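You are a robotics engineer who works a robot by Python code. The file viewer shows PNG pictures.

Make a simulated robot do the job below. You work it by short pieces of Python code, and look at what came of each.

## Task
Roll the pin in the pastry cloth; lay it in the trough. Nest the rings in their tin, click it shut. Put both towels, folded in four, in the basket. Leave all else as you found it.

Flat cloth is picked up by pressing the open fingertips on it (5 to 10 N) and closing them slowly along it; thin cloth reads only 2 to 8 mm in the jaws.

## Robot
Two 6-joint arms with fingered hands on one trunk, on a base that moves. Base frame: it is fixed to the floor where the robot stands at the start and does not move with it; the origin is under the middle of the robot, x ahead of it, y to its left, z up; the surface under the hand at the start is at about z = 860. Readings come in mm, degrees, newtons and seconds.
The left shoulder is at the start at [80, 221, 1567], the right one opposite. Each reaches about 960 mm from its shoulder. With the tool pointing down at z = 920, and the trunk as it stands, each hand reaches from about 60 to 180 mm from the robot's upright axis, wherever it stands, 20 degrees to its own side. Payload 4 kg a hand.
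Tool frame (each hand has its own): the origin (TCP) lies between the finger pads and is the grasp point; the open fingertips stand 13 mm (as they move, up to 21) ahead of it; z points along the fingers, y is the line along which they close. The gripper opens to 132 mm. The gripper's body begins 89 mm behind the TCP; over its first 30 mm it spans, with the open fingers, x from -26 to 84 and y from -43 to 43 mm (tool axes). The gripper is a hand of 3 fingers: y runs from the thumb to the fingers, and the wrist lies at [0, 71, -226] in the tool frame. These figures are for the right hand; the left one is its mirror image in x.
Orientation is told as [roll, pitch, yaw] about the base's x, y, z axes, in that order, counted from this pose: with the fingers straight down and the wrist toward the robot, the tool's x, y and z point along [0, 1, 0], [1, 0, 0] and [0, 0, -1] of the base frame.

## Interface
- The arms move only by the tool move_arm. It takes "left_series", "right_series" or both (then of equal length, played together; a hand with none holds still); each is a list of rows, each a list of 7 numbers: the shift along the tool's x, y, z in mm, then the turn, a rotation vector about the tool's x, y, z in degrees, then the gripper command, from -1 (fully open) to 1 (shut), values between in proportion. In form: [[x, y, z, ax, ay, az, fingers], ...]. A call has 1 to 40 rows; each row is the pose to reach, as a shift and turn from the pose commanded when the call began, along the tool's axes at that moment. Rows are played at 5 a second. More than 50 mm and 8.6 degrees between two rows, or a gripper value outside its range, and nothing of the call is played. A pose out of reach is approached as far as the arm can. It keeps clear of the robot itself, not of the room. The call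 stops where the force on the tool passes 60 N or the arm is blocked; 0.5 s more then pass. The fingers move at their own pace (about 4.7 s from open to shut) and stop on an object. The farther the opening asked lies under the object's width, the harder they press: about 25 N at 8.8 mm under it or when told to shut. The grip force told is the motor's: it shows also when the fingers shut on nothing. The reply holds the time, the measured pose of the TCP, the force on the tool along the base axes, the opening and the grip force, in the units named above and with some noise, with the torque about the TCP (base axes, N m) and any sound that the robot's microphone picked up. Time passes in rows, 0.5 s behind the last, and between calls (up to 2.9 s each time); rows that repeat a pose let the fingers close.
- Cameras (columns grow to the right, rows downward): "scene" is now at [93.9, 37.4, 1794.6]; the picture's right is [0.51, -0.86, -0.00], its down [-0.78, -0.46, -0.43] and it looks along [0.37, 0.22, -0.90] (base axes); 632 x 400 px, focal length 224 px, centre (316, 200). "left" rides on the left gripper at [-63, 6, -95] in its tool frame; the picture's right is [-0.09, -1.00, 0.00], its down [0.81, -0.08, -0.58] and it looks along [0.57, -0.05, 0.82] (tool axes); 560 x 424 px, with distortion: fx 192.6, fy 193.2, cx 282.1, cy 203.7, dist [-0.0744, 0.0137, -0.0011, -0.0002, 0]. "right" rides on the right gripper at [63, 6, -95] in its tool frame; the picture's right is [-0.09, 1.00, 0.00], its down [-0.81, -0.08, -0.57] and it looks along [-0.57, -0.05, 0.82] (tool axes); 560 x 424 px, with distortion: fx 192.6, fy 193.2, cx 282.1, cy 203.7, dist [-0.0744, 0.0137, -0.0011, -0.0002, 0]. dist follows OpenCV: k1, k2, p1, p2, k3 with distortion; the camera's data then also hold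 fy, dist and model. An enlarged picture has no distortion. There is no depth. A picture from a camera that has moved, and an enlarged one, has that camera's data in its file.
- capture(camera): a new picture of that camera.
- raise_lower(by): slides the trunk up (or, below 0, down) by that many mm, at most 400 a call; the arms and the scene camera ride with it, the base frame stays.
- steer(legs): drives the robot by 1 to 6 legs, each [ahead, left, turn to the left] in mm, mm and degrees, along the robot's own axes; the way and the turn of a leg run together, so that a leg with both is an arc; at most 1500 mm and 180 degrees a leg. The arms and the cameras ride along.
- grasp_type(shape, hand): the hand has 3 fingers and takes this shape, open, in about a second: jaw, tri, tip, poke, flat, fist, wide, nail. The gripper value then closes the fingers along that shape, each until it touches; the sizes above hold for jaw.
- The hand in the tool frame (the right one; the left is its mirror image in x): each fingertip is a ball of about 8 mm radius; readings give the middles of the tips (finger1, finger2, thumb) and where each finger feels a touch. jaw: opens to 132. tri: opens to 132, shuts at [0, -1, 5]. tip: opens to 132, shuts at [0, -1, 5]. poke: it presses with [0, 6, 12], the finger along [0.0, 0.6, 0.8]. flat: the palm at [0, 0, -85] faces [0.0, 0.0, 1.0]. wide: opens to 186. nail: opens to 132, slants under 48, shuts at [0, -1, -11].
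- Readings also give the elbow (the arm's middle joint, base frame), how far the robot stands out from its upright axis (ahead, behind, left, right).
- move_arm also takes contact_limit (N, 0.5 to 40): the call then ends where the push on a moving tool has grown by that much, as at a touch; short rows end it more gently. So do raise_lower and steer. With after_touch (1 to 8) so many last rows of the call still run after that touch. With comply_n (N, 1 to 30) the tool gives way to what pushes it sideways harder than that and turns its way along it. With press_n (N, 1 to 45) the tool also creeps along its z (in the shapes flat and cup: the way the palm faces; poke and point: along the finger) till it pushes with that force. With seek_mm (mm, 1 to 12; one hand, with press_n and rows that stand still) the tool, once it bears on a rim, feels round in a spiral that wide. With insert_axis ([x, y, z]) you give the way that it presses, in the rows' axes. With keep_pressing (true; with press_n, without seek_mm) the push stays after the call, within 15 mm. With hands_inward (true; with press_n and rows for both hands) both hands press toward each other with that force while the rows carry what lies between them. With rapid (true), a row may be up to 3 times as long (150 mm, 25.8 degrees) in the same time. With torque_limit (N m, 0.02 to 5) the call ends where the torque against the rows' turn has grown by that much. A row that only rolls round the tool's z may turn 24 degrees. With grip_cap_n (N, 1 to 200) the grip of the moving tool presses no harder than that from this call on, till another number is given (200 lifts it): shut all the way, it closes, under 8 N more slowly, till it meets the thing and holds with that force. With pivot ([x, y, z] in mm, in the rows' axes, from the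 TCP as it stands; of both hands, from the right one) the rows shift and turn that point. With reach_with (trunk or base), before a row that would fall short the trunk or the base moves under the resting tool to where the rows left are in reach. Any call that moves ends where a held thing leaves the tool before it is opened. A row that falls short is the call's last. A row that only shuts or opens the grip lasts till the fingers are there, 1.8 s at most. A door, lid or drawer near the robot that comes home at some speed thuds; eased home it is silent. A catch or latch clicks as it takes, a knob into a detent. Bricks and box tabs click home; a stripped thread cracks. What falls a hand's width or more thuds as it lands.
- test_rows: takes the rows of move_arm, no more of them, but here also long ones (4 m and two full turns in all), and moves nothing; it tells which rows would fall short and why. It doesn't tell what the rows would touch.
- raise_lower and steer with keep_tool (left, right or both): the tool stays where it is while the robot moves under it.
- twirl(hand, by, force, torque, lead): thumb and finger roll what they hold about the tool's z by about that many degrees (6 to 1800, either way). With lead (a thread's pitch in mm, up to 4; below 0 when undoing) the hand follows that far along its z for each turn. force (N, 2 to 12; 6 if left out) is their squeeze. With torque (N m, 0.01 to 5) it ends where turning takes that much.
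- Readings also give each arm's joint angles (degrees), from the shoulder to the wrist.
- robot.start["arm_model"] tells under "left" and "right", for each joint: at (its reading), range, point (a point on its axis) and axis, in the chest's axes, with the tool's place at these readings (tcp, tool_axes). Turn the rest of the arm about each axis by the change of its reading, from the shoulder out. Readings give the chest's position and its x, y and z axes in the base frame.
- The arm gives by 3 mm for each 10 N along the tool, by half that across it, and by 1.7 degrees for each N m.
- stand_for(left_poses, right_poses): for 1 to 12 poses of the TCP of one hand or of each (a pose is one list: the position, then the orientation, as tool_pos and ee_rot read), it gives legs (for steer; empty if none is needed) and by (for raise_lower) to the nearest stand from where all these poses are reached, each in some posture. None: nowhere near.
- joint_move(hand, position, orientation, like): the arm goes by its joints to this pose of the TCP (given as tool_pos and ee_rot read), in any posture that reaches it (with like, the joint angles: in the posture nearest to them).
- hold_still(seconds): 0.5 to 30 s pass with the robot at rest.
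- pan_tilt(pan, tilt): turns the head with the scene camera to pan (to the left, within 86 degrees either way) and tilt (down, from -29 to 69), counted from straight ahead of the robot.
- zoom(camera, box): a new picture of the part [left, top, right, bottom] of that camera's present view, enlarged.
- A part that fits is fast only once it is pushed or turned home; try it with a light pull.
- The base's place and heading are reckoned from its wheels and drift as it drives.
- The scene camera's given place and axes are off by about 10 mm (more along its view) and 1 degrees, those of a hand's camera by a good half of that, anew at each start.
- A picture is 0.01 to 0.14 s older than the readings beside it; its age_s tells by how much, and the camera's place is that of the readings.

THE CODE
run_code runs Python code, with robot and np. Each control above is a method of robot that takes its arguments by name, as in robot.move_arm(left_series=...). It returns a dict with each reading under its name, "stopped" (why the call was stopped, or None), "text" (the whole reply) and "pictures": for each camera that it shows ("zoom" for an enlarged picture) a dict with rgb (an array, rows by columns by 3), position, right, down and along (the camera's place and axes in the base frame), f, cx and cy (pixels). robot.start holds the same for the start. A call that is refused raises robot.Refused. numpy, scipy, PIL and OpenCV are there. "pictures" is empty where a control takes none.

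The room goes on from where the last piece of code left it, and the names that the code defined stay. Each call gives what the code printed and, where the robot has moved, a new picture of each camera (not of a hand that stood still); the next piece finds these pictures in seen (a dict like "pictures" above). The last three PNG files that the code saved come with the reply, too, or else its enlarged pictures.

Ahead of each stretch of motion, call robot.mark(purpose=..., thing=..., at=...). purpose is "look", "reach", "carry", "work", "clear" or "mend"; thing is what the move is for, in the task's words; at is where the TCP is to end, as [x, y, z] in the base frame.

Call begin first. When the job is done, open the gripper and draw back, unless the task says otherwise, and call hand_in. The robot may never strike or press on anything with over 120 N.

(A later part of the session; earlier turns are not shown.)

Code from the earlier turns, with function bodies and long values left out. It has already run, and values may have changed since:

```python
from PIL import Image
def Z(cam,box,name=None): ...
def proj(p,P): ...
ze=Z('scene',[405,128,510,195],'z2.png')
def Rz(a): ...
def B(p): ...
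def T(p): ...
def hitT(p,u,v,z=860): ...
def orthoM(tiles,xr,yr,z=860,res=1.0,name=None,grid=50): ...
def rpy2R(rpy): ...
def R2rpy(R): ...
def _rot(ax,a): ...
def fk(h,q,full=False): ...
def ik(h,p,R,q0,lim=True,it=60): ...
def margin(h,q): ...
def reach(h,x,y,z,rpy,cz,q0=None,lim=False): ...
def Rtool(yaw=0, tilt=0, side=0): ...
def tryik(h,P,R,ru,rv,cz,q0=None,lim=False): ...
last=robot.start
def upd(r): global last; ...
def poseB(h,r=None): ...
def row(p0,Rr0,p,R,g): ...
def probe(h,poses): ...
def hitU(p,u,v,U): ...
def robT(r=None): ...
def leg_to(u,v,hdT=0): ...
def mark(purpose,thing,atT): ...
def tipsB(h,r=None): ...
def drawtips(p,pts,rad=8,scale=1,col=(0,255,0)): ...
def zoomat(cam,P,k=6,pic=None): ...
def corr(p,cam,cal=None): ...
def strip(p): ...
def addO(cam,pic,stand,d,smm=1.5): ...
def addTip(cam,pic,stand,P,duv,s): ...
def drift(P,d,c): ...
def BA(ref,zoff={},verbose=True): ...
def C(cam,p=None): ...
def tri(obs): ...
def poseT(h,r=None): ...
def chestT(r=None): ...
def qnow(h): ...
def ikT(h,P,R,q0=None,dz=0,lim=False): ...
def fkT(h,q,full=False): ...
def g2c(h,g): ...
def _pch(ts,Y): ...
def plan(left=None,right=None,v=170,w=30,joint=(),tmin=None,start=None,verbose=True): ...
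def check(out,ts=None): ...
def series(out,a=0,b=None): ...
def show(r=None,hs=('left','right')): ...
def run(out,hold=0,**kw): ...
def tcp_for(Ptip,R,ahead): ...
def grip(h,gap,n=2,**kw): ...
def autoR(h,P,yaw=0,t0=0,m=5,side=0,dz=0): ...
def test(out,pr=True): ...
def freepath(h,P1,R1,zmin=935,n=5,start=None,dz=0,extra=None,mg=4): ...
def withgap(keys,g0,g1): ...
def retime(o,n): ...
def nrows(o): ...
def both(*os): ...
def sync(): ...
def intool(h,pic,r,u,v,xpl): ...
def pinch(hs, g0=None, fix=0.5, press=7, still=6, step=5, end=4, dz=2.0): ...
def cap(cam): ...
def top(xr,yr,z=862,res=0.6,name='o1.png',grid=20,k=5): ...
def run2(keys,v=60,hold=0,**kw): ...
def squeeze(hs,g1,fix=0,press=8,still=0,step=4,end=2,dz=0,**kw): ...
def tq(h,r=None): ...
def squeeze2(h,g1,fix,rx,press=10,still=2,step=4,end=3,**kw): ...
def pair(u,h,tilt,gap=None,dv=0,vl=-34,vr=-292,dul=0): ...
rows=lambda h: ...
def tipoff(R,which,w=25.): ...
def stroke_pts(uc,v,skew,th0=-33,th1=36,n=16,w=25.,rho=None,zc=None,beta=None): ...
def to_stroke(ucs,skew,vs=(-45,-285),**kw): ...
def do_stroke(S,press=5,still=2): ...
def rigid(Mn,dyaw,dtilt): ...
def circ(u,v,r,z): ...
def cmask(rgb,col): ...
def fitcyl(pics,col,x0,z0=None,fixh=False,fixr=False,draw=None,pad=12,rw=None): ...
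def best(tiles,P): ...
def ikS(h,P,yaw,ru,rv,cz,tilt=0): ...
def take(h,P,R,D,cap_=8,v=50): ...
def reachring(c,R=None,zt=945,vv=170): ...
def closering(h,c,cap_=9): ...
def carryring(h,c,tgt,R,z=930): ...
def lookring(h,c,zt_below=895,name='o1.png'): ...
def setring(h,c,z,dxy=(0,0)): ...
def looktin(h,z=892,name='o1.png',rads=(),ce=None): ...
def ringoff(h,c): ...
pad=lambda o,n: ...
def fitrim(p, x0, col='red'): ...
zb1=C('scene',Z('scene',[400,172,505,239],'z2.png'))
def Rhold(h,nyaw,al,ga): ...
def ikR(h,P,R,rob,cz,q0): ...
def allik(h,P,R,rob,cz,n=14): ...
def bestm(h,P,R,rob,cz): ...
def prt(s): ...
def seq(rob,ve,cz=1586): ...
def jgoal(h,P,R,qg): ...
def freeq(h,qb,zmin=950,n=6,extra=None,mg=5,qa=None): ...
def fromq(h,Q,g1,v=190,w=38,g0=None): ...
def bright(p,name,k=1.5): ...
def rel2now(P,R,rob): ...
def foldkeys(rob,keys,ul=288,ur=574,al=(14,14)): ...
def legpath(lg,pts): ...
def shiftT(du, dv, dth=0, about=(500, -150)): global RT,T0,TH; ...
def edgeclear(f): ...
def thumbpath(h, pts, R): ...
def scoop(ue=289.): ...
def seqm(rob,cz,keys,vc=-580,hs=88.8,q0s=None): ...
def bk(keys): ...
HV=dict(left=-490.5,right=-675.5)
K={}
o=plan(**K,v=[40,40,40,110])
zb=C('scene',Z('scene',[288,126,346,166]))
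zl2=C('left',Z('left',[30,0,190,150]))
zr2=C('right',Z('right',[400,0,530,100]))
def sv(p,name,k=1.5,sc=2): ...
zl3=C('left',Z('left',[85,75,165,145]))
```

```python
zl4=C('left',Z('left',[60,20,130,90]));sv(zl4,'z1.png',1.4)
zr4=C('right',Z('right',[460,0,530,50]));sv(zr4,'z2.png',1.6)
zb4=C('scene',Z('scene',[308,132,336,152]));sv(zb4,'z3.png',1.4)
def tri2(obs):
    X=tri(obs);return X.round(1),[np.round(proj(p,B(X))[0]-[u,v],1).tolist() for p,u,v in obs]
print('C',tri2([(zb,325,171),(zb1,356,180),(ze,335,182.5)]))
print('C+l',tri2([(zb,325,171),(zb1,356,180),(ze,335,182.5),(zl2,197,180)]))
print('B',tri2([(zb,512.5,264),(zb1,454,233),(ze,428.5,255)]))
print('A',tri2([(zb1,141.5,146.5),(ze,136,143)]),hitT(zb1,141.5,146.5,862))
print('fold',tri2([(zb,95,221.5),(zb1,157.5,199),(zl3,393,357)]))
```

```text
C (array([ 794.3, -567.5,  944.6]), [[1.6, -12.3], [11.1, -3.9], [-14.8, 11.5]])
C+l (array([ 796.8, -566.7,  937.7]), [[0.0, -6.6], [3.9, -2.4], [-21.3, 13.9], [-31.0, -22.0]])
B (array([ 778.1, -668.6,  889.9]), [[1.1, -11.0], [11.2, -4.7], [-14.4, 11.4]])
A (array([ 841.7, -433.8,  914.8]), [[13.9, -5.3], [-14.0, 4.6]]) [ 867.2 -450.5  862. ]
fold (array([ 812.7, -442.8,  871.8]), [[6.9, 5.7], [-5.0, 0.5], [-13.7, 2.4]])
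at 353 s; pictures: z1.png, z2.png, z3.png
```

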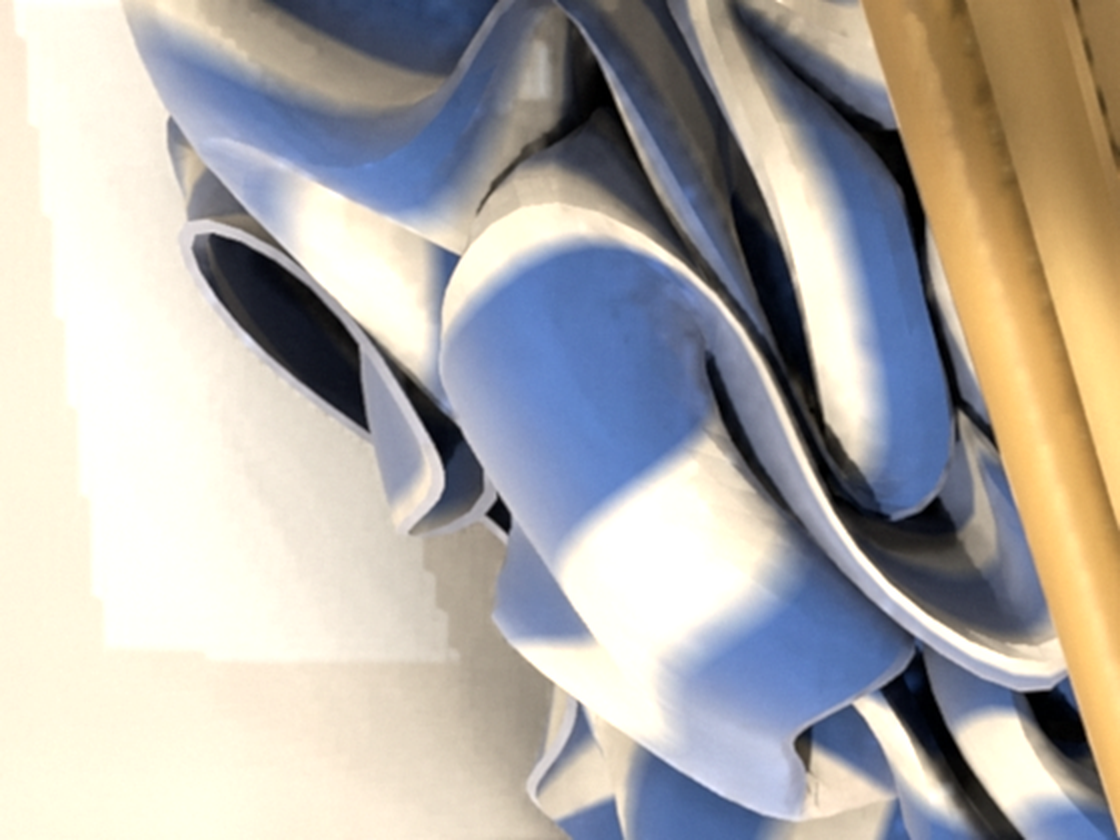

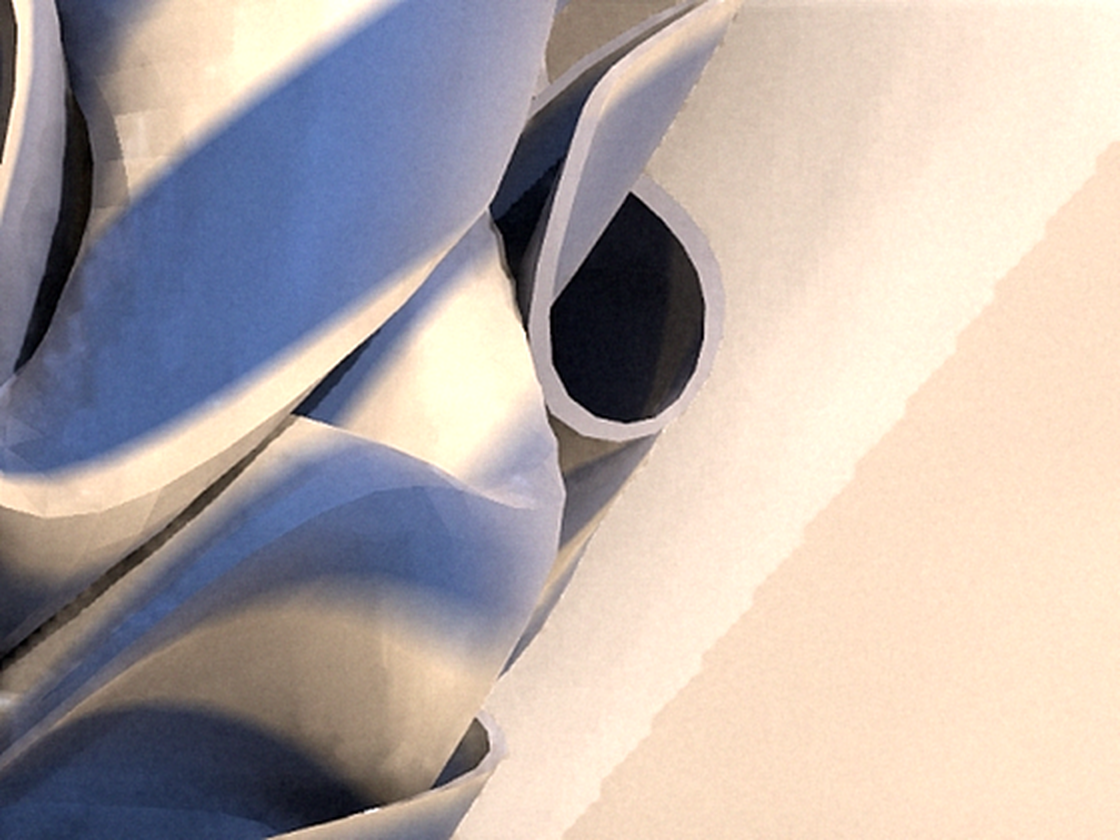

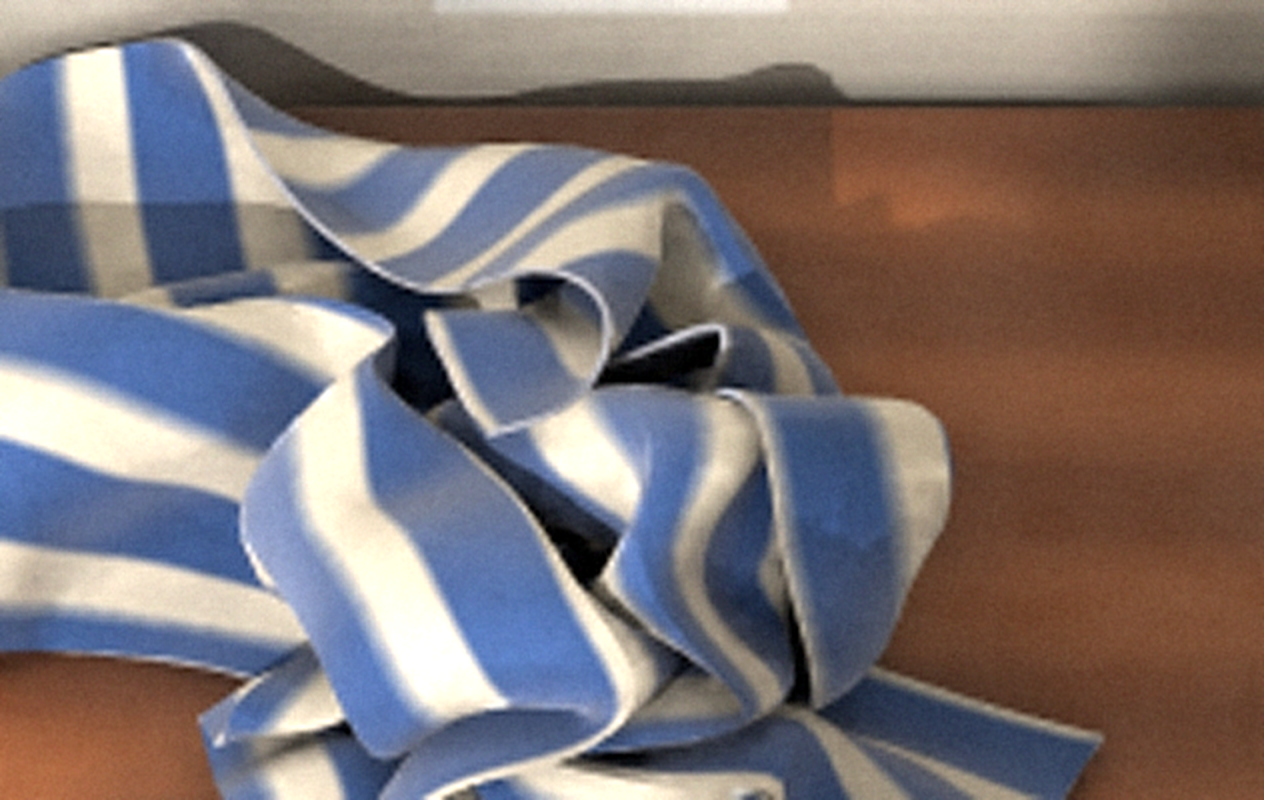

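```python
h2=lambda p,u,v:(p,u/2,v/2)
print('C',tri2([h2(zb4,492,436),h2(zr4,612,68),h2(zl4,438,495)]))
print('C2',tri2([h2(zb4,428,315),h2(zr4,740,0),h2(zl4,405,530)]))
print('loop',tri2([h2(zb4,610,335),h2(zr4,625,435),h2(zl4,185,235)]))
print('loop top',tri2([h2(zb4,560,275),h2(zr4,722,310)]))
print('rt fold',tri2([h2(zb4,735,395),h2(zr4,490,740)]))
print('far arch',tri2([h2(zb4,180,40),h2(zl4,530,790)]))
print('front hump',tri2([h2(zb4,380,755),h2(zl4,915,650)]))
print('B',tri2([(zb,512.5,264),(zr2,88,400)]),hitT(zb,512.5,264,863))
for z in(900,920,940):print(z,[hitT(zb4,u/2,v/2,z).round() for u,v in[(492,436),(390,325),(245,520),(600,385),(450,410),(680,170)]])
```

```text
C (array([ 807.9, -563.1,  920.3]), [[-6.4, 1.0], [-5.7, 9.6], [-4.9, -5.5]])
C2 (array([ 840.2, -555.5,  915.3]), [[3.7, 0.4], [-11.0, 6.3], [-2.5, 7.2]])
loop (array([ 823.7, -585.5,  927.8]), [[1.6, 0.2], [3.3, 0.2], [3.9, 3.8]])
loop top (array([ 840. , -576.5,  925.1]), [[-0.4, 0.1], [-0.3, 1.0]])
rt fold (array([ 805.3, -606.1,  933.2]), [[2.0, -0.3], [1.5, -4.7]])
far arch (array([ 945. , -512.7,  877.4]), [[12.0, -1.3], [7.4, 14.0]])
front hump (array([ 767.1, -548.1,  888.3]), [[5.0, -0.3], [2.8, 7.4]])
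B (array([ 795.6, -671.6,  860.7]), [[1.3, 0.1], [0.6, -1.8]]) [ 793.7 -670.6  863. ]
900 [array([ 827., -565.,  900.]), array([ 853., -548.,  900.]), array([ 809., -523.,  900.]), array([ 839., -584.,  900.]), array([ 833., -558.,  900.]), array([ 889., -598.,  900.])]
920 [array([ 809., -565.,  920.]), array([ 834., -548.,  920.]), array([ 790., -524.,  920.]), array([ 820., -583.,  920.]), array([ 814., -558.,  920.]), array([ 869., -597.,  920.])]
940 [array([ 790., -565.,  940.]), array([ 814., -548.,  940.]), array([ 772., -525.,  940.]), array([ 801., -583.,  940.]), array([ 796., -558.,  940.]), array([ 849., -597.,  940.])]
at 353 s; pictures: none, as the robot has not moved
```

```python
def legclear(lg,leg=(317,-686),r=50):
    a=robT();m=1e9
    for s in np.linspace(0,1,41):
        th=np.radians(lg[2]*s)+1e-9;V=np.array([[np.sin(th)/th,-(1-np.cos(th))/th],[(1-np.cos(th))/th,np.sin(th)/th]])
        d=Rz(a[2])[:2,:2]@V@np.array(lg[:2])*s+a[:2];p=Rz(a[2]+lg[2]*s)[:2,:2].T@(np.array(leg)-d)
        q=np.maximum([max(p[0]-235,-290-p[0])+r,abs(p[1])-240+r],0);m=min(m,np.linalg.norm(q)-r)
    return m
for S in[(100,-470,55),(100,-455,55),(90,-430,15),(110,-440,30)]:
    print(S,'clear',round(legclear(leg_to(*S))))
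    for cz in(1586,1520):
        for ga in(35,50,65):
            q,e=ikR('right',(825,-566,918),Rhold('right',22,0,ga),S,cz,qnow('right'));print('  ',cz,ga,round(e),round(margin('right',q)),q.round())
S=(100,-470,55)
for P,ny,ga in[((760,-540,1150),22,75),((690,-450,1400),35,105),((560,-280,1480),50,115),((430,-130,1480),70,115),((430,-130,1400),90,100),((430,-130,1400),120,100)]:
    q,e=ikR('right',P,Rhold('right',ny,0,ga),S,1586,qnow('right'));print(P,ny,ga,round(e),round(margin('right',q)),q.round())
```

```text
(100, -470, 55) clear 42
   1586 35 0 28 [ 63.   9.  74.  -3. -87. -30.]
   1586 50 0 40 [ 67.   3.  77.   6. -72. -36.]
   1586 65 0 35 [ 72.  -1.  75.  19. -55. -47.]
   1520 35 0 16 [ 63.   8.  87.  -3. -99. -30.]
   1520 50 0 32 [ 67.   1.  91.   5. -83. -35.]
   1520 65 0 35 [ 72.  -4.  89.  17. -66. -43.]
(100, -455, 55) clear 46
   1586 35 0 28 [ 65.  10.  73.  -3. -87. -32.]
   1586 50 0 38 [ 69.   3.  77.   6. -72. -38.]
   1586 65 0 33 [ 74.  -0.  74.  19. -56. -50.]
   1520 35 0 16 [ 65.   8.  86.  -3. -99. -32.]
   1520 50 0 32 [ 69.   1.  90.   6. -83. -37.]
   1520 65 0 33 [ 74.  -3.  89.  17. -67. -45.]
(90, -430, 15) clear 41
   1586 35 0 37 [ 12.  29.  44.  -2. -78. -18.]
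   1586 50 0 50 [ 14.  20.  54.   4. -65. -22.]
   1586 65 0 53 [ 16.  14.  55.  13. -47. -30.]
   1520 35 0 23 [ 12.  25.  62.  -2. -92. -19.]
   1520 50 0 37 [ 14.  16.  71.   3. -78. -21.]
   1520 65 0 55 [ 16.  10.  73.  11. -60. -27.]
(110, -440, 30) clear 35
   1586 35 0 29 [ 30.  15.  66.  -2. -86. -22.]
   1586 50 0 45 [ 33.   8.  71.   4. -70. -26.]
   1586 65 0 63 [ 36.   3.  70.  14. -52. -35.]
   1520 35 0 18 [ 30.  13.  79.  -2. -97. -22.]
   1520 50 0 33 [ 33.   5.  85.   4. -82. -25.]
   1520 65 0 52 [ 36.  -0.  85.  13. -63. -32.]
(760, -540, 1150) 22 75 0 23 [ 74. -18. 124.  22. -79. -40.]
(690, -450, 1400) 35 105 0 -5 [ 73. -24. 152.  47. -80. -39.]
(560, -280, 1480) 50 115 0 -17 [ 13. -33. 164.   9. -57.  -7.]
(430, -130, 1480) 70 115 0 -8 [-28. -17. 155. -14. -65.  10.]
(430, -130, 1400) 90 100 0 -5 [ -4. -17. 152.  27. -80. -22.]
(430, -130, 1400) 120 100 0 10 [  13.   -1.  137.   60. -103.  -44.]
at 353 s; pictures: none, as the robot has not moved
```

```python
S2=(100,-465,55);lg=leg_to(*S2);print(lg,legclear(lg))
def standsalong(lg,n=9):
    a=robT();out=[]
    for s in np.linspace(0,1,n):
        th=np.radians(lg[2]*s)+1e-9;V=np.array([[np.sin(th)/th,-(1-np.cos(th))/th],[(1-np.cos(th))/th,np.sin(th)/th]])
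        d=Rz(a[2])[:2,:2]@V@np.array(lg[:2])*s+a[:2];out.append((d[0],d[1],a[2]+lg[2]*s))
    return out
for P,ny,ga in[((660,-630,1040),20,55),((690,-620,1030),22,55),((640,-640,1030),22,60)]:
    q=qnow('right');print(P)
    for S in standsalong(lg,6):
        q,e=ikR('right',P,Rhold('right',ny,0,ga),S,1585,q);print('  ',np.round(S),round(e),round(margin('right',q)),q.round())
print(legpath(lg,[(581,75)]).round())
```

```text
[282.6151224173054, -21.70272771495776, 54.849999999999994] 43.29491718974829
(660, -630, 1040)
   [-151. -572.    0.] 0 35 [-11.  41.  37.   3. -64. -10.]
   [ -94. -571.   11.] 0 36 [  0.  20.  74.   2. -79.  -9.]
   [ -39. -559.   22.] 0 31 [ 14.   4.  94.   3. -84. -12.]
   [  13. -537.   33.] 0 30 [ 33.  -9. 108.   5. -85. -20.]
   [  60. -505.   44.] 0 29 [ 60. -19. 116.   9. -86. -35.]
   [ 100. -465.   55.] 0 14 [ 93. -21. 118.  13. -89. -57.]
(690, -620, 1030)
   [-151. -572.    0.] 15 34 [-11.  42.  36.   3. -63. -12.]
   [ -94. -571.   11.] 0 41 [  0.  26.  63.   3. -74. -12.]
   [ -39. -559.   22.] 0 34 [ 14.   9.  87.   4. -81. -14.]
   [  13. -537.   33.] 0 31 [ 32.  -4. 102.   5. -84. -21.]
   [  60. -505.   44.] 0 30 [ 57. -14. 111.   8. -85. -35.]
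   [ 100. -465.   55.] 0 19 [ 88. -17. 114.  12. -88. -55.]
(640, -640, 1030)
   [-151. -572.    0.] 0 46 [ -9.  33.  48.   5. -62. -14.]
   [ -94. -571.   11.] 0 43 [  2.  14.  78.   4. -72. -14.]
   [ -39. -559.   22.] 0 39 [ 17.  -1.  97.   6. -76. -17.]
   [  13. -537.   33.] 0 38 [ 37. -14. 109.   9. -77. -27.]
   [  60. -505.   44.] 0 32 [ 67. -22. 115.  14. -79. -46.]
   [ 100. -465.   55.] 0 5 [102. -22. 115.  19. -86. -69.]
[[ 461. -386.]
 [ 471. -271.]
 [ 459. -157.]
 [ 426.  -47.]
 [ 372.   54.]]
at 353 s; pictures: none, as the robot has not moved
```

```python
mark('reach','blue towel',(665,-600,1045))
a=robT()
PL=np.array([a[0]+520,a[1]+215,1110])
o=plan(left=[((425,-470,1030),Rhold('left',0,0,50),50),(PL,Rhold('left',0,5,80),50)],
       right=[((500,-660,1025),Rhold('right',6,0,42),42),((655,-605,1045),Rhold('right',22,0,55),32)],v=170,w=34)
if test(o): r=run(o)
zr2=C('right',Z('right',[200,60,460,260]));sv(zr2,'z1.png',1.5)
```

```text
left rows 9 keys [4, 9] min margin 14.2 at 1 [ -17.8   12.7   80.4    2.6 -100.8   17.8] ikerr 0.0 max dq 9 end q [  4.2 -23.1 118.1   8.2 -55.8 -11.2] zmin 975 wrist umax 379 zmin 1206
right rows 9 keys [4, 9] min margin 12.9 at 1 [ -14.2   13.2   80.2    1.9 -102.1   14.1] ikerr 0.0 max dq 11 end q [-12.9  41.4  38.6   2.4 -65.2  -9.6] zmin 975 wrist umax 521 zmin 1206
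  left T [ 368.6 -356.5 1110.2] z-axis [ 98.  -8. -17.] F [-1.1  2.6  1.4] gap 49.3 grip 0.1 q [  3.6 -23.7 118.8   7.5 -55.4 -10.5]
  right T [ 655.  -604.9 1046.5] z-axis [ 76.  31. -57.] F [-1.3 -0.   0.9] gap 32.6 grip 0.1 q [-12.7  39.9  41.7   2.8 -66.7  -9.8]
  t 355.5 chest z 1585.6 stopped None {"left joints allow a turn about the tool's z of": [160.0, -170.0], "right joints allow a turn about the tool's z of": [180.0, -150.0]}
at 356 s; pictures: scene, right, left, z1.png
```

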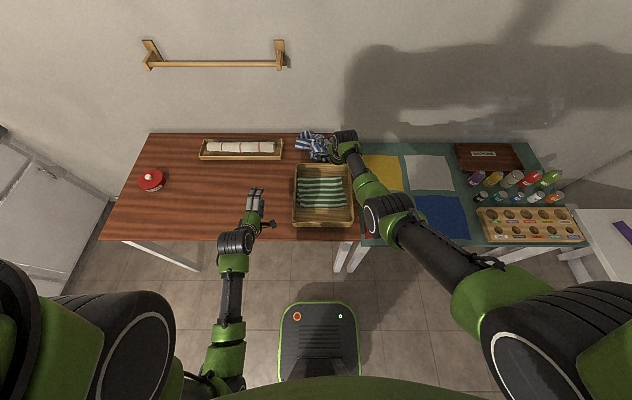

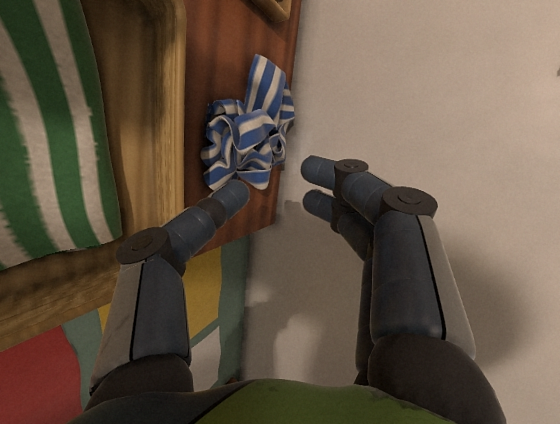

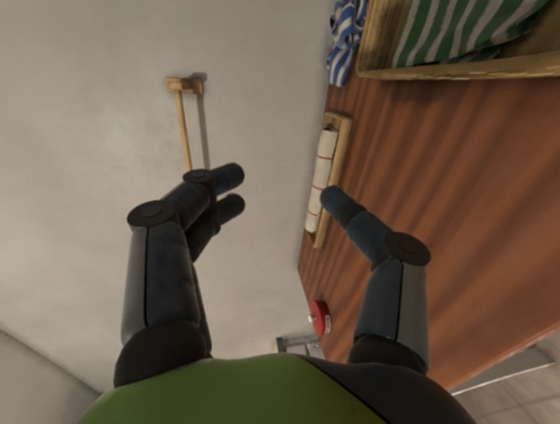

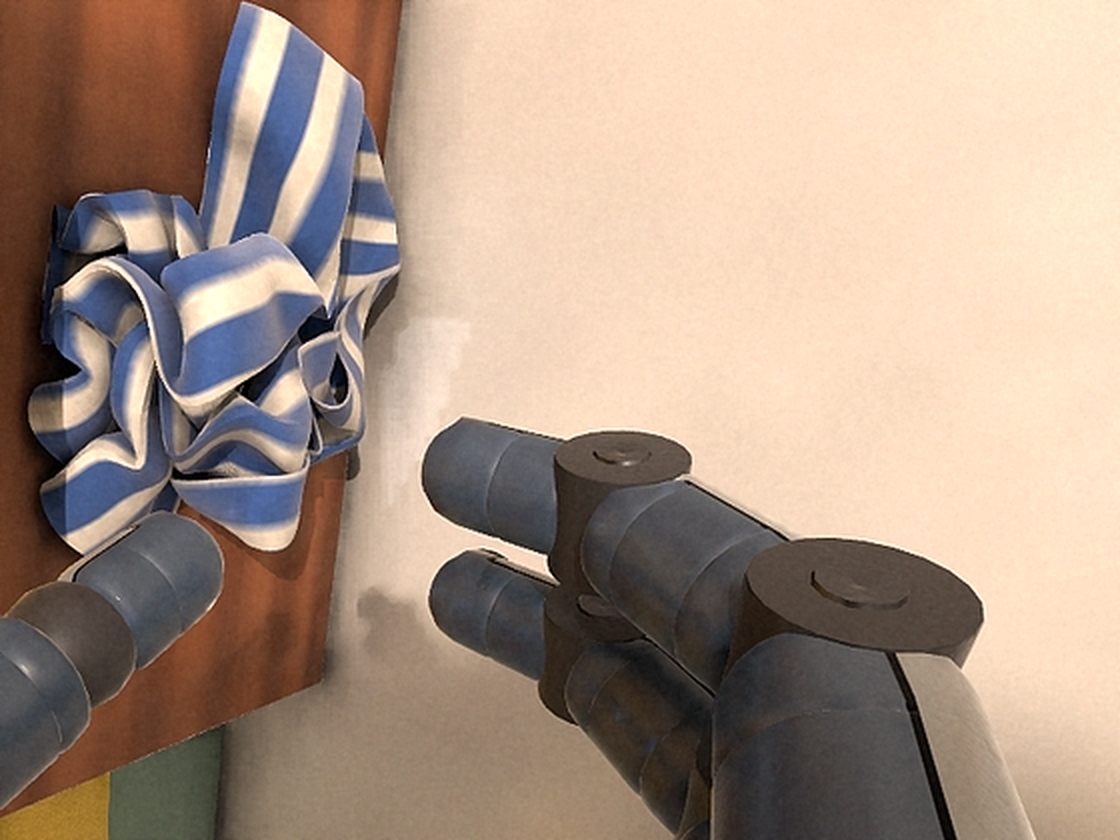

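```python
ts=top((320,720),(-760,-420),z=880,res=0.5,name='o1.png',k=6)
zr5=C('right',Z('right',[245,125,305,175]));sv(zr5,'z1.png',1.5)
zl5=C('left',Z('left',[370,0,560,100]));sv(zl5,'z2.png',1.6)
```

```text
at 356 s; pictures: o1.png, z1.png, z2.png
```

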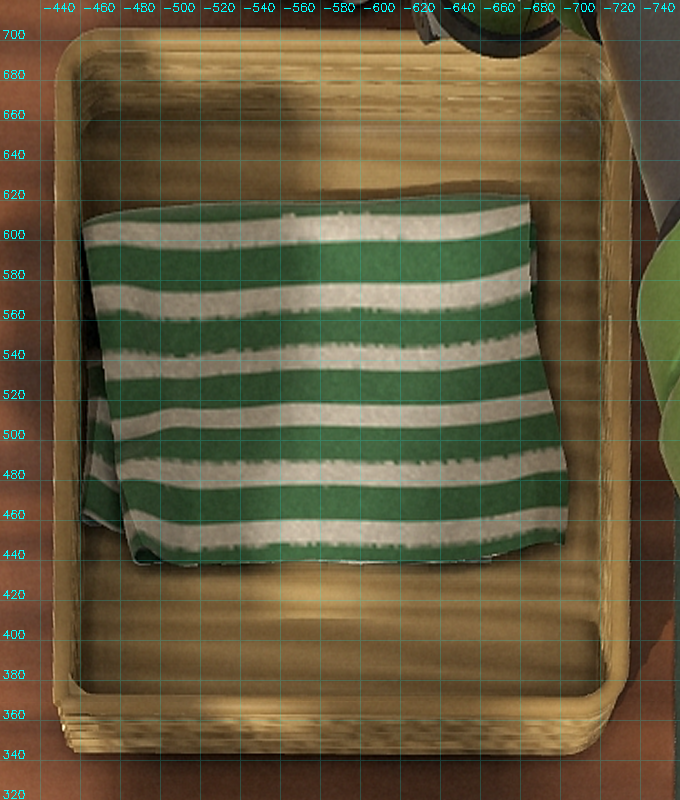

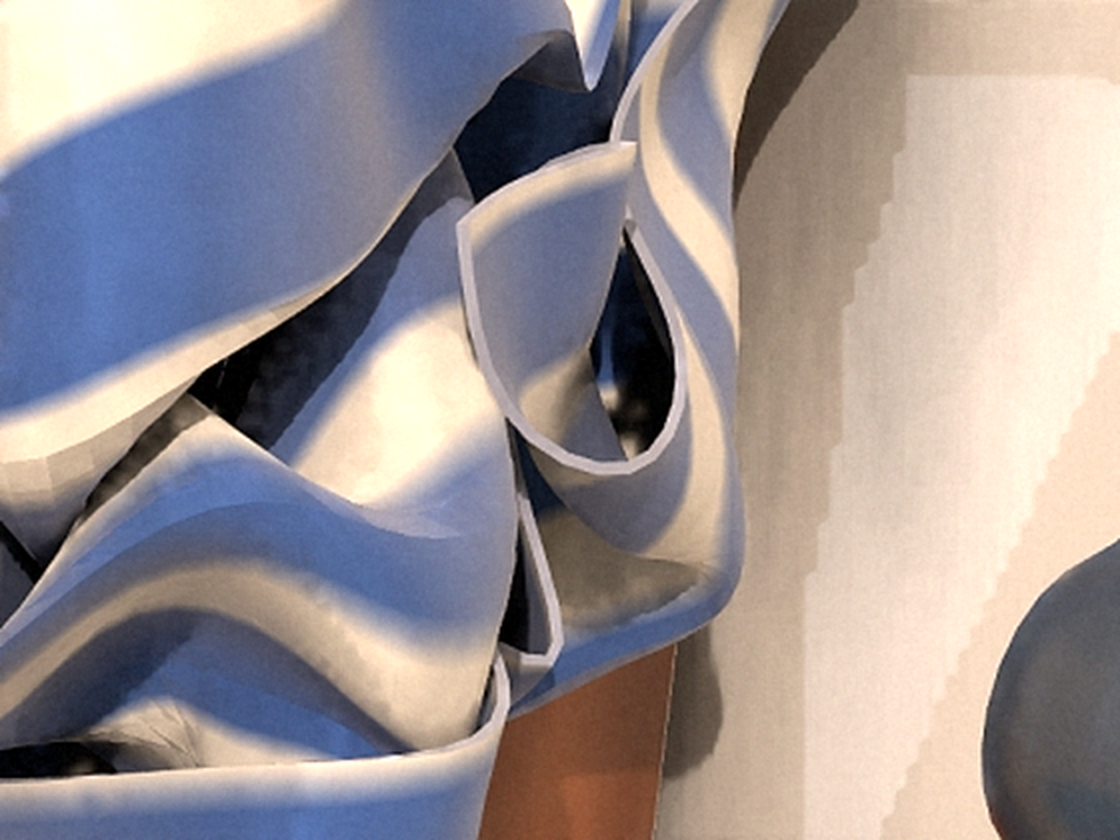

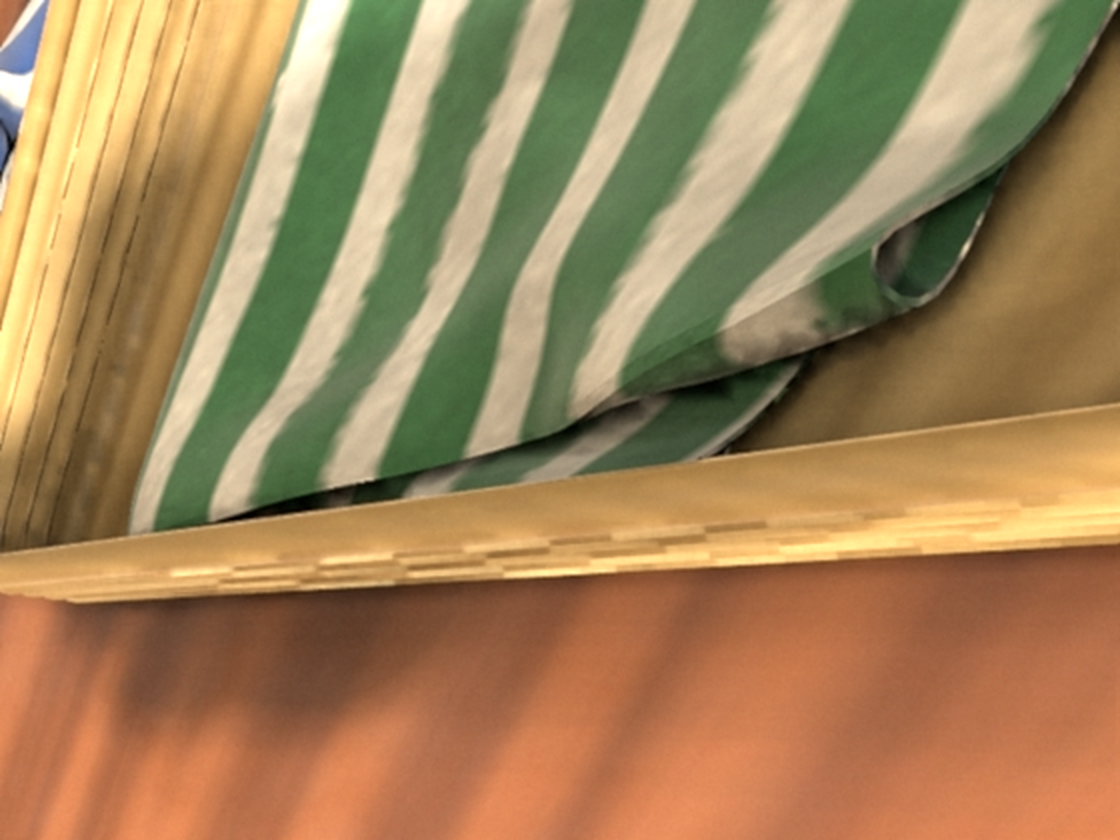

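```python
print('C',tri2([h2(zb4,492,436),h2(zr5,463,222),h2(zr4,612,68)]),tri2([h2(zb4,428,315),h2(zr5,632,145)]))
mark('reach','blue towel',(655,-605,1045))
r=upd(robot.steer(legs=[leg_to(*S2)],keep_tool='right'));show();print(robT())
zr6=C('right',Z('right',[245,125,305,175]));sv(zr6,'z1.png',1.5)
ts=top((700,980),(-800,-340),z=860.5,res=0.5,name='o1.png',k=6)
```

```text
C (array([ 805.5, -565. ,  921.6]), [[-0.7, 3.8], [6.5, -12.8], [-8.0, 22.3]]) (array([ 848. , -555.2,  907.8]), [[2.9, -0.8], [-0.7, -5.3]])
  left T [ 214.4   83.5 1110.1] z-axis [ 63.  76. -17.] F [-3.6  0.8  1.7] gap 49.3 grip 0.0 q [  3.4 -23.4 118.5   7.3 -55.4 -10.1]
  right T [ 654.7 -597.8 1047.3] z-axis [ 76.  32. -57.] F [-0.2  1.8 -0.8] gap 33.0 grip 0.0 q [ 89.8 -22.8 120.6  12.9 -89.4 -55.9]
  t 363.8 chest z 1585.6 stopped None {}
[  99.1 -469.3   55.7]
at 364 s; pictures: scene, right, left, z1.png, o1.png
```

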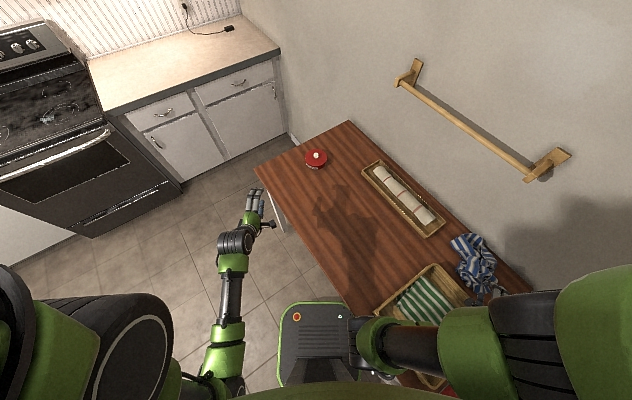

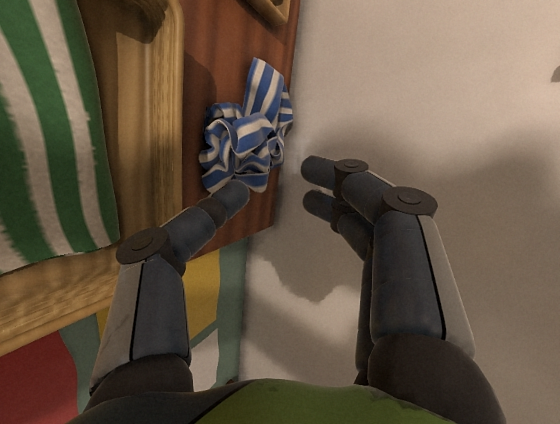

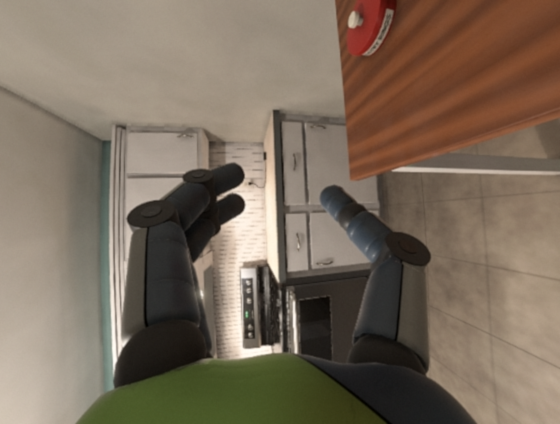

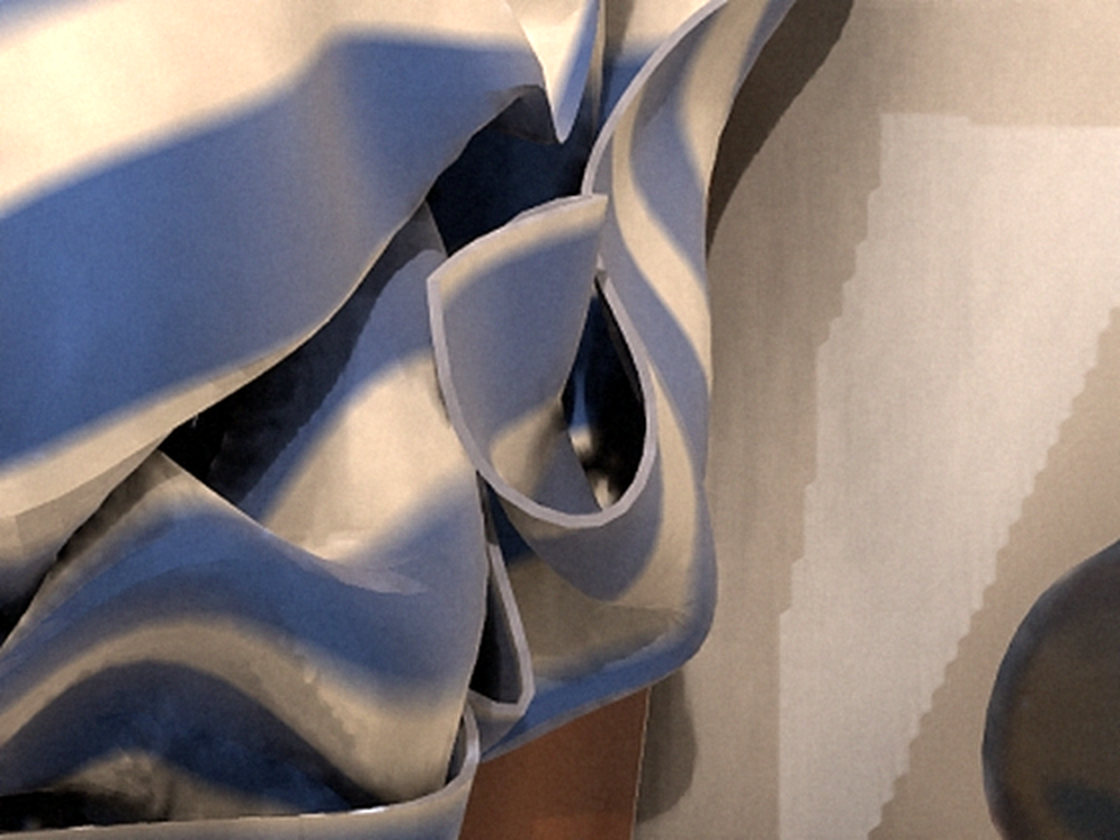

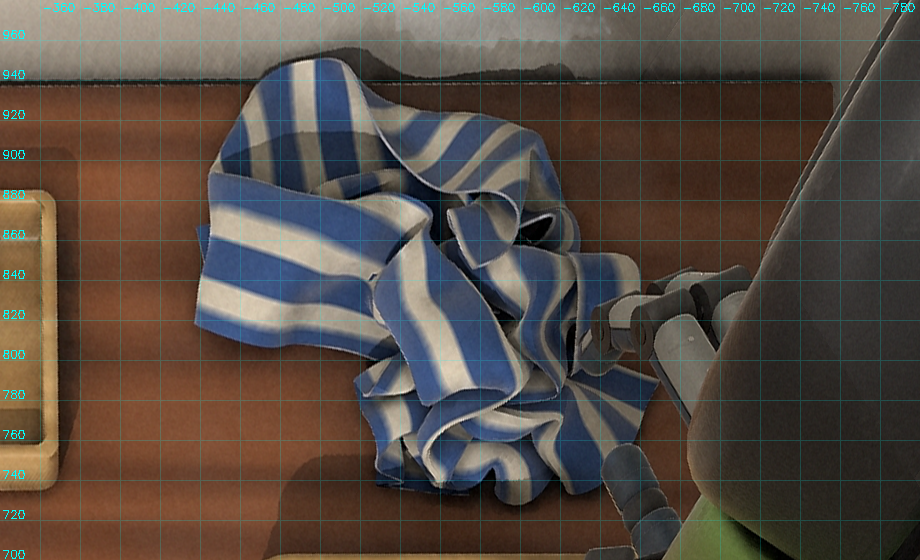

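```python
pts={'C':((492,436),(463,222)),'C2':((428,315),(632,145)),'loopR':((610,335),(610,468)),'loopT':((555,273),(680,350)),'leafL':((425,292),(627,225)),
     'underL':((440,405),(455,152)),'wave':((605,578),(190,395)),'rt':((735,395),(500,680)),'flaptip':((390,328),(590,88)),'bandB':((362,372),(545,38)),'whiteTop':((590,400),(450,302))}
for k,(a,b) in pts.items(): print(k,tri2([h2(zb4,*a),h2(zr5,*b)]))
shiftT(-5,3);show()
zb6=C('scene',zoomat('scene',B((820,-570,920)),k=20,pic=cap('scene')));sv(zb6,'z2.png',1.5)
```

```text
C (array([ 817.5, -566. ,  910.9]), [[2.4, -0.5], [-0.4, -4.5]])
C2 (array([ 848. , -555.2,  907.8]), [[2.9, -0.8], [-0.7, -5.3]])
loopR (array([ 824.9, -586.3,  926.5]), [[4.0, 0.4], [1.4, -7.0]])
loopT (array([ 848.3, -575.8,  917. ]), [[-0.2, 0.0], [-0.0, 0.3]])
leafL (array([ 867.1, -558.3,  894.4]), [[13.9, -2.3], [-0.6, -23.4]])
underL (array([ 853. , -557.1,  880.9]), [[3.1, -1.0], [-0.9, -5.4]])
wave (array([ 804.5, -585.3,  889.9]), [[2.4, 0.3], [0.8, -4.2]])
rt (array([ 810.3, -606.8,  927.3]), [[3.5, 1.4], [2.9, -5.9]])
flaptip (array([ 859.3, -548.7,  893.3]), [[3.7, -1.3], [-1.3, -6.6]])
bandB (array([ 848.9, -544.5,  894. ]), [[5.3, -2.3], [-2.6, -9.9]])
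whiteTop (array([ 843. , -578. ,  891.3]), [[-11.8, 1.8], [0.8, 20.3]])
  left T [ 219.4   80.5 1110.1] z-axis [ 63.  76. -17.] F [-3.6  0.8  1.7] gap 49.3 grip 0.0 q [  3.4 -23.4 118.5   7.3 -55.4 -10.1]
  right T [ 659.7 -600.8 1047.3] z-axis [ 76.  32. -57.] F [-0.2  1.8 -0.8] gap 33.0 grip 0.0 q [ 89.8 -22.8 120.6  12.9 -89.4 -55.9]
  t 363.8 chest z 1585.6 stopped None {}
at 364 s; pictures: z2.png
```

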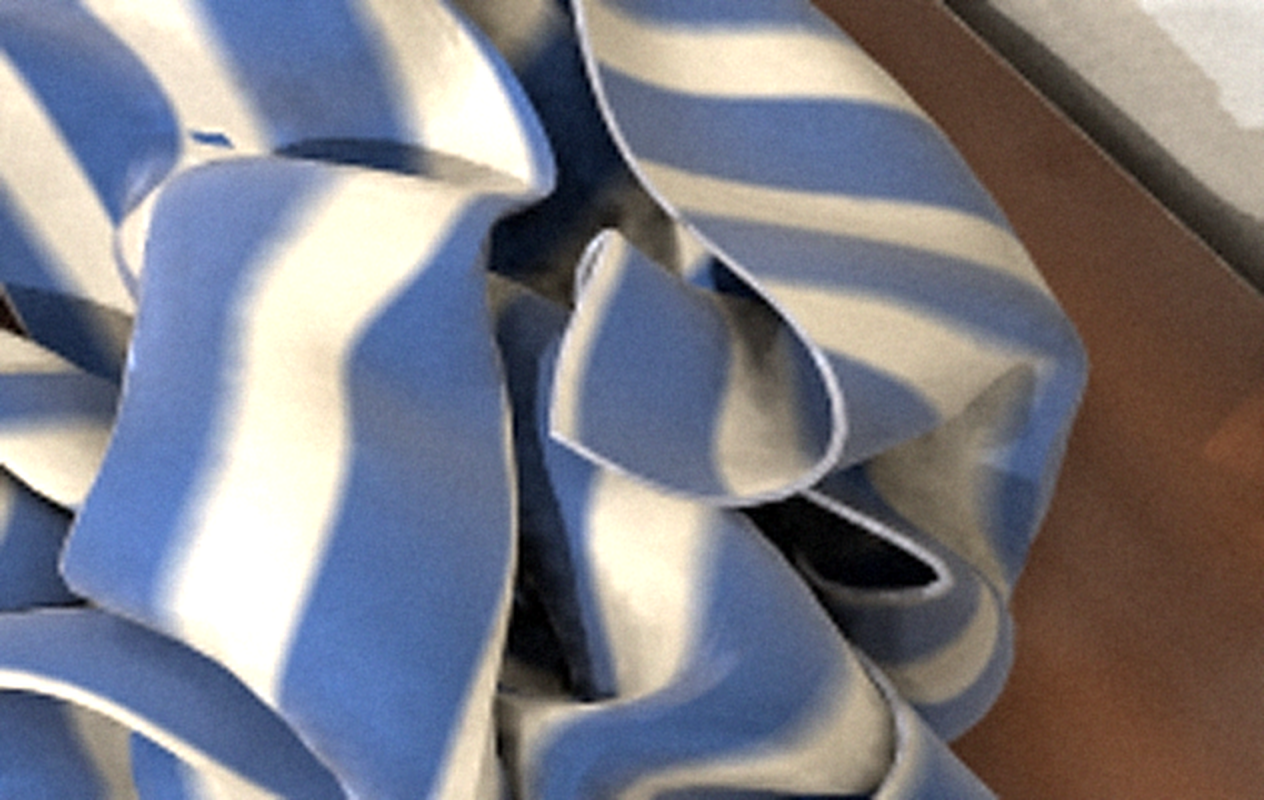

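```python
print('C',tri2([h2(zb6,553,436),h2(zr6,433,278)]),'C2',tri2([h2(zb6,610,230),h2(zr6,603,198)]),'loop',tri2([h2(zb6,800,490),h2(zr6,580,522)]))
mark('reach','blue towel',(778,-582,962))
o=plan(right=[((778,-582,962),Rhold('right',22,0,50),28)],v=120)
if test(o): r=run(o)
zr7=C('right',Z('right',[210,110,350,240]));sv(zr7,'z1.png',1.5)
```

```text
C (array([ 806.2, -566.6,  922.3]), [[-0.2, -0.1], [0.1, 0.2]]) C2 (array([ 837.5, -555.9,  917.6]), [[1.2, 0.3], [-0.6, -1.2]]) loop (array([ 817.8, -585.7,  933.3]), [[3.0, 1.4], [-1.1, -3.2]])
right rows 7 keys [7] min margin 19.4 at 1 [ 87.6 -22.3 119.7  12.1 -88.5 -53.7] ikerr 0.0 max dq 6 end q [ 72.6  -5.5  94.    6.2 -80.6 -39.4] zmin 962 wrist umax 660 zmin 1161
  right T [ 778.2 -581.8  961.6] z-axis [ 71.  29. -64.] F [-0.6  1.2 -0.3] gap 28.8 grip 0.1 q [ 73.3  -5.4  93.8   6.6 -80.6 -40.4]
  t 366.3 chest z 1585.6 stopped None {"right joints allow a turn about the tool's z of": [310.0, -280.0]}
at 366 s; pictures: scene, right, z1.png
```

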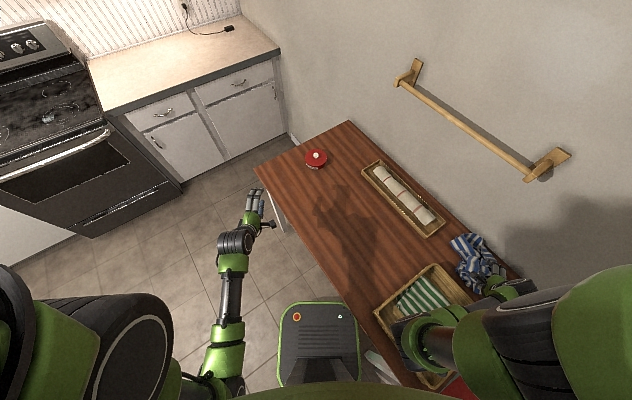

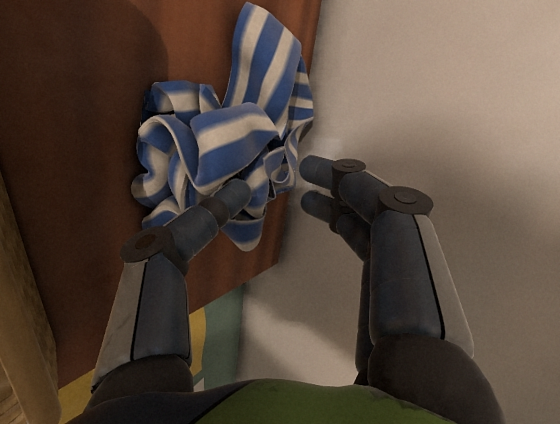

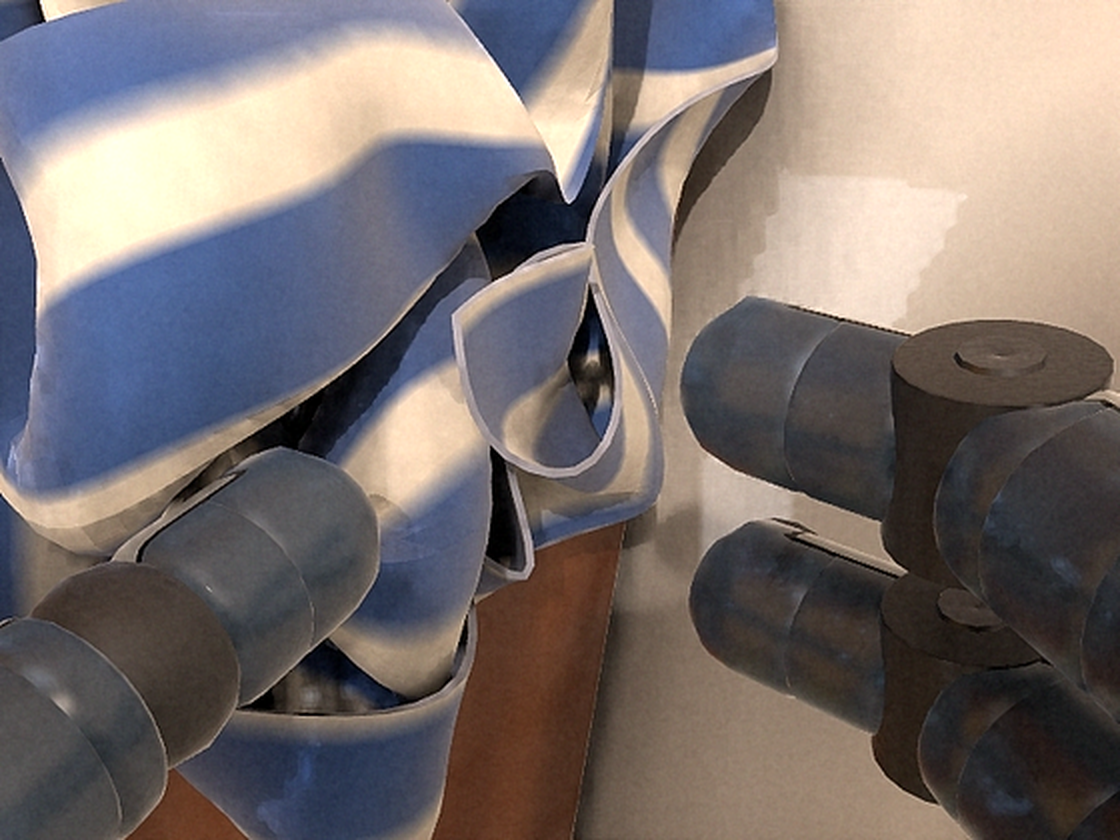

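```python
Pt,Rt=poseT('right')
F={'C':((553,436),(433,278),(457,318)),'C2':((610,230),(603,198),(590,246)),'loopR':((812,480),(585,522),(552,473)),'loopT':((820,345),(650,420),(618,380)),
   'hemlow':((690,498),(475,460),(492,432)),'underL':((490,275),(425,205),(475,237)),'flaptip':((548,188),(562,140),(568,200)),'rt':((890,700),(470,735),(472,625)),'lp2':((948,580),(527,705),(527,573))}
for k,(a,b,c) in F.items():
    X,e=tri2([h2(zb6,*a),h2(zr6,*b),h2(zr7,*c)]);print(k,X,'tool',(Rt.T@(X-Pt)).round(),e)
print(last['right_fingertips'])
```

```text
C [ 806.3 -566.5  922.3] tool [  4. -10.  50.] [[-0.6, -0.5], [0.1, -0.3], [-0.1, 0.8]]
C2 [ 837.5 -555.7  917.6] tool [ 2.  8. 78.] [[0.4, -0.1], [-0.8, -2.1], [0.2, 1.3]]
loopR [ 822.3 -586.1  929.9] tool [-21.   1.  50.] [[0.3, -0.2], [-4.6, -2.8], [2.9, 2.0]]
loopT [ 841.5 -576.   923.9] tool [-19.  10.  71.] [[-7.2, -5.7], [0.1, -2.2], [-0.2, 7.5]]
hemlow [ 813.3 -581.1  923.9] tool [-13.  -8.  49.] [[4.5, 0.6], [0.2, -5.3], [-2.3, 1.0]]
underL [ 839.5 -557.1  892.8] tool [ -0. -10.  95.] [[8.0, 2.3], [-4.4, -7.2], [0.3, -0.3]]
flaptip [ 843.1 -550.   907.6] tool [ 5.  5. 90.] [[0.6, -0.1], [-0.8, -3.3], [0.1, 1.9]]
rt [ 807.3 -606.3  931. ] tool [-34. -12.  33.] [[-0.8, -4.4], [-2.1, -1.7], [-1.0, 4.0]]
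lp2 [ 834.8 -605.7  917.5] tool [-44.  -6.  62.] [[0.3, -0.4], [-1.3, -1.3], [0.4, 0.9]]
[[12.3, 22.8, 5.4], [-11.3, 23.6, 4.4], [0.0, -24.3, 4.3]]
at 366 s; pictures: none, as the robot has not moved
```

```python
PG=Pt+Rt@np.array([-3,2,60.5]);RG=Rhold('right',22,0,50);print(PG)
mark('reach','blue towel',PG)
o=plan(right=[(PG,RG,28)],v=45)
r=run(o)
zr8=C('right',Z('right',[210,130,350,260]));sv(zr8,'z1.png',1.5)
```

```text
[ 823.5 -566.5  924.3]
right rows 7 keys [7] min margin 34.6 at 1 [ 72.4  -5.2  93.2   6.2 -80.1 -39.5] ikerr 0.0 max dq 3 end q [ 68.4   1.8  79.8   5.7 -73.3 -35.9] zmin 924 wrist umax 705 zmin 1124
  right T [ 822.9 -566.7  924.1] z-axis [ 71.  29. -64.] F [-0.5  1.4 -0.4] gap 28.8 grip 0.0 q [ 68.9   1.7  79.9   6.1 -73.3 -36.3]
  t 368.2 chest z 1585.6 stopped None {"right joints allow a turn about the tool's z of": [230.0, -100.0]}
at 368 s; pictures: scene, right, z1.png
```

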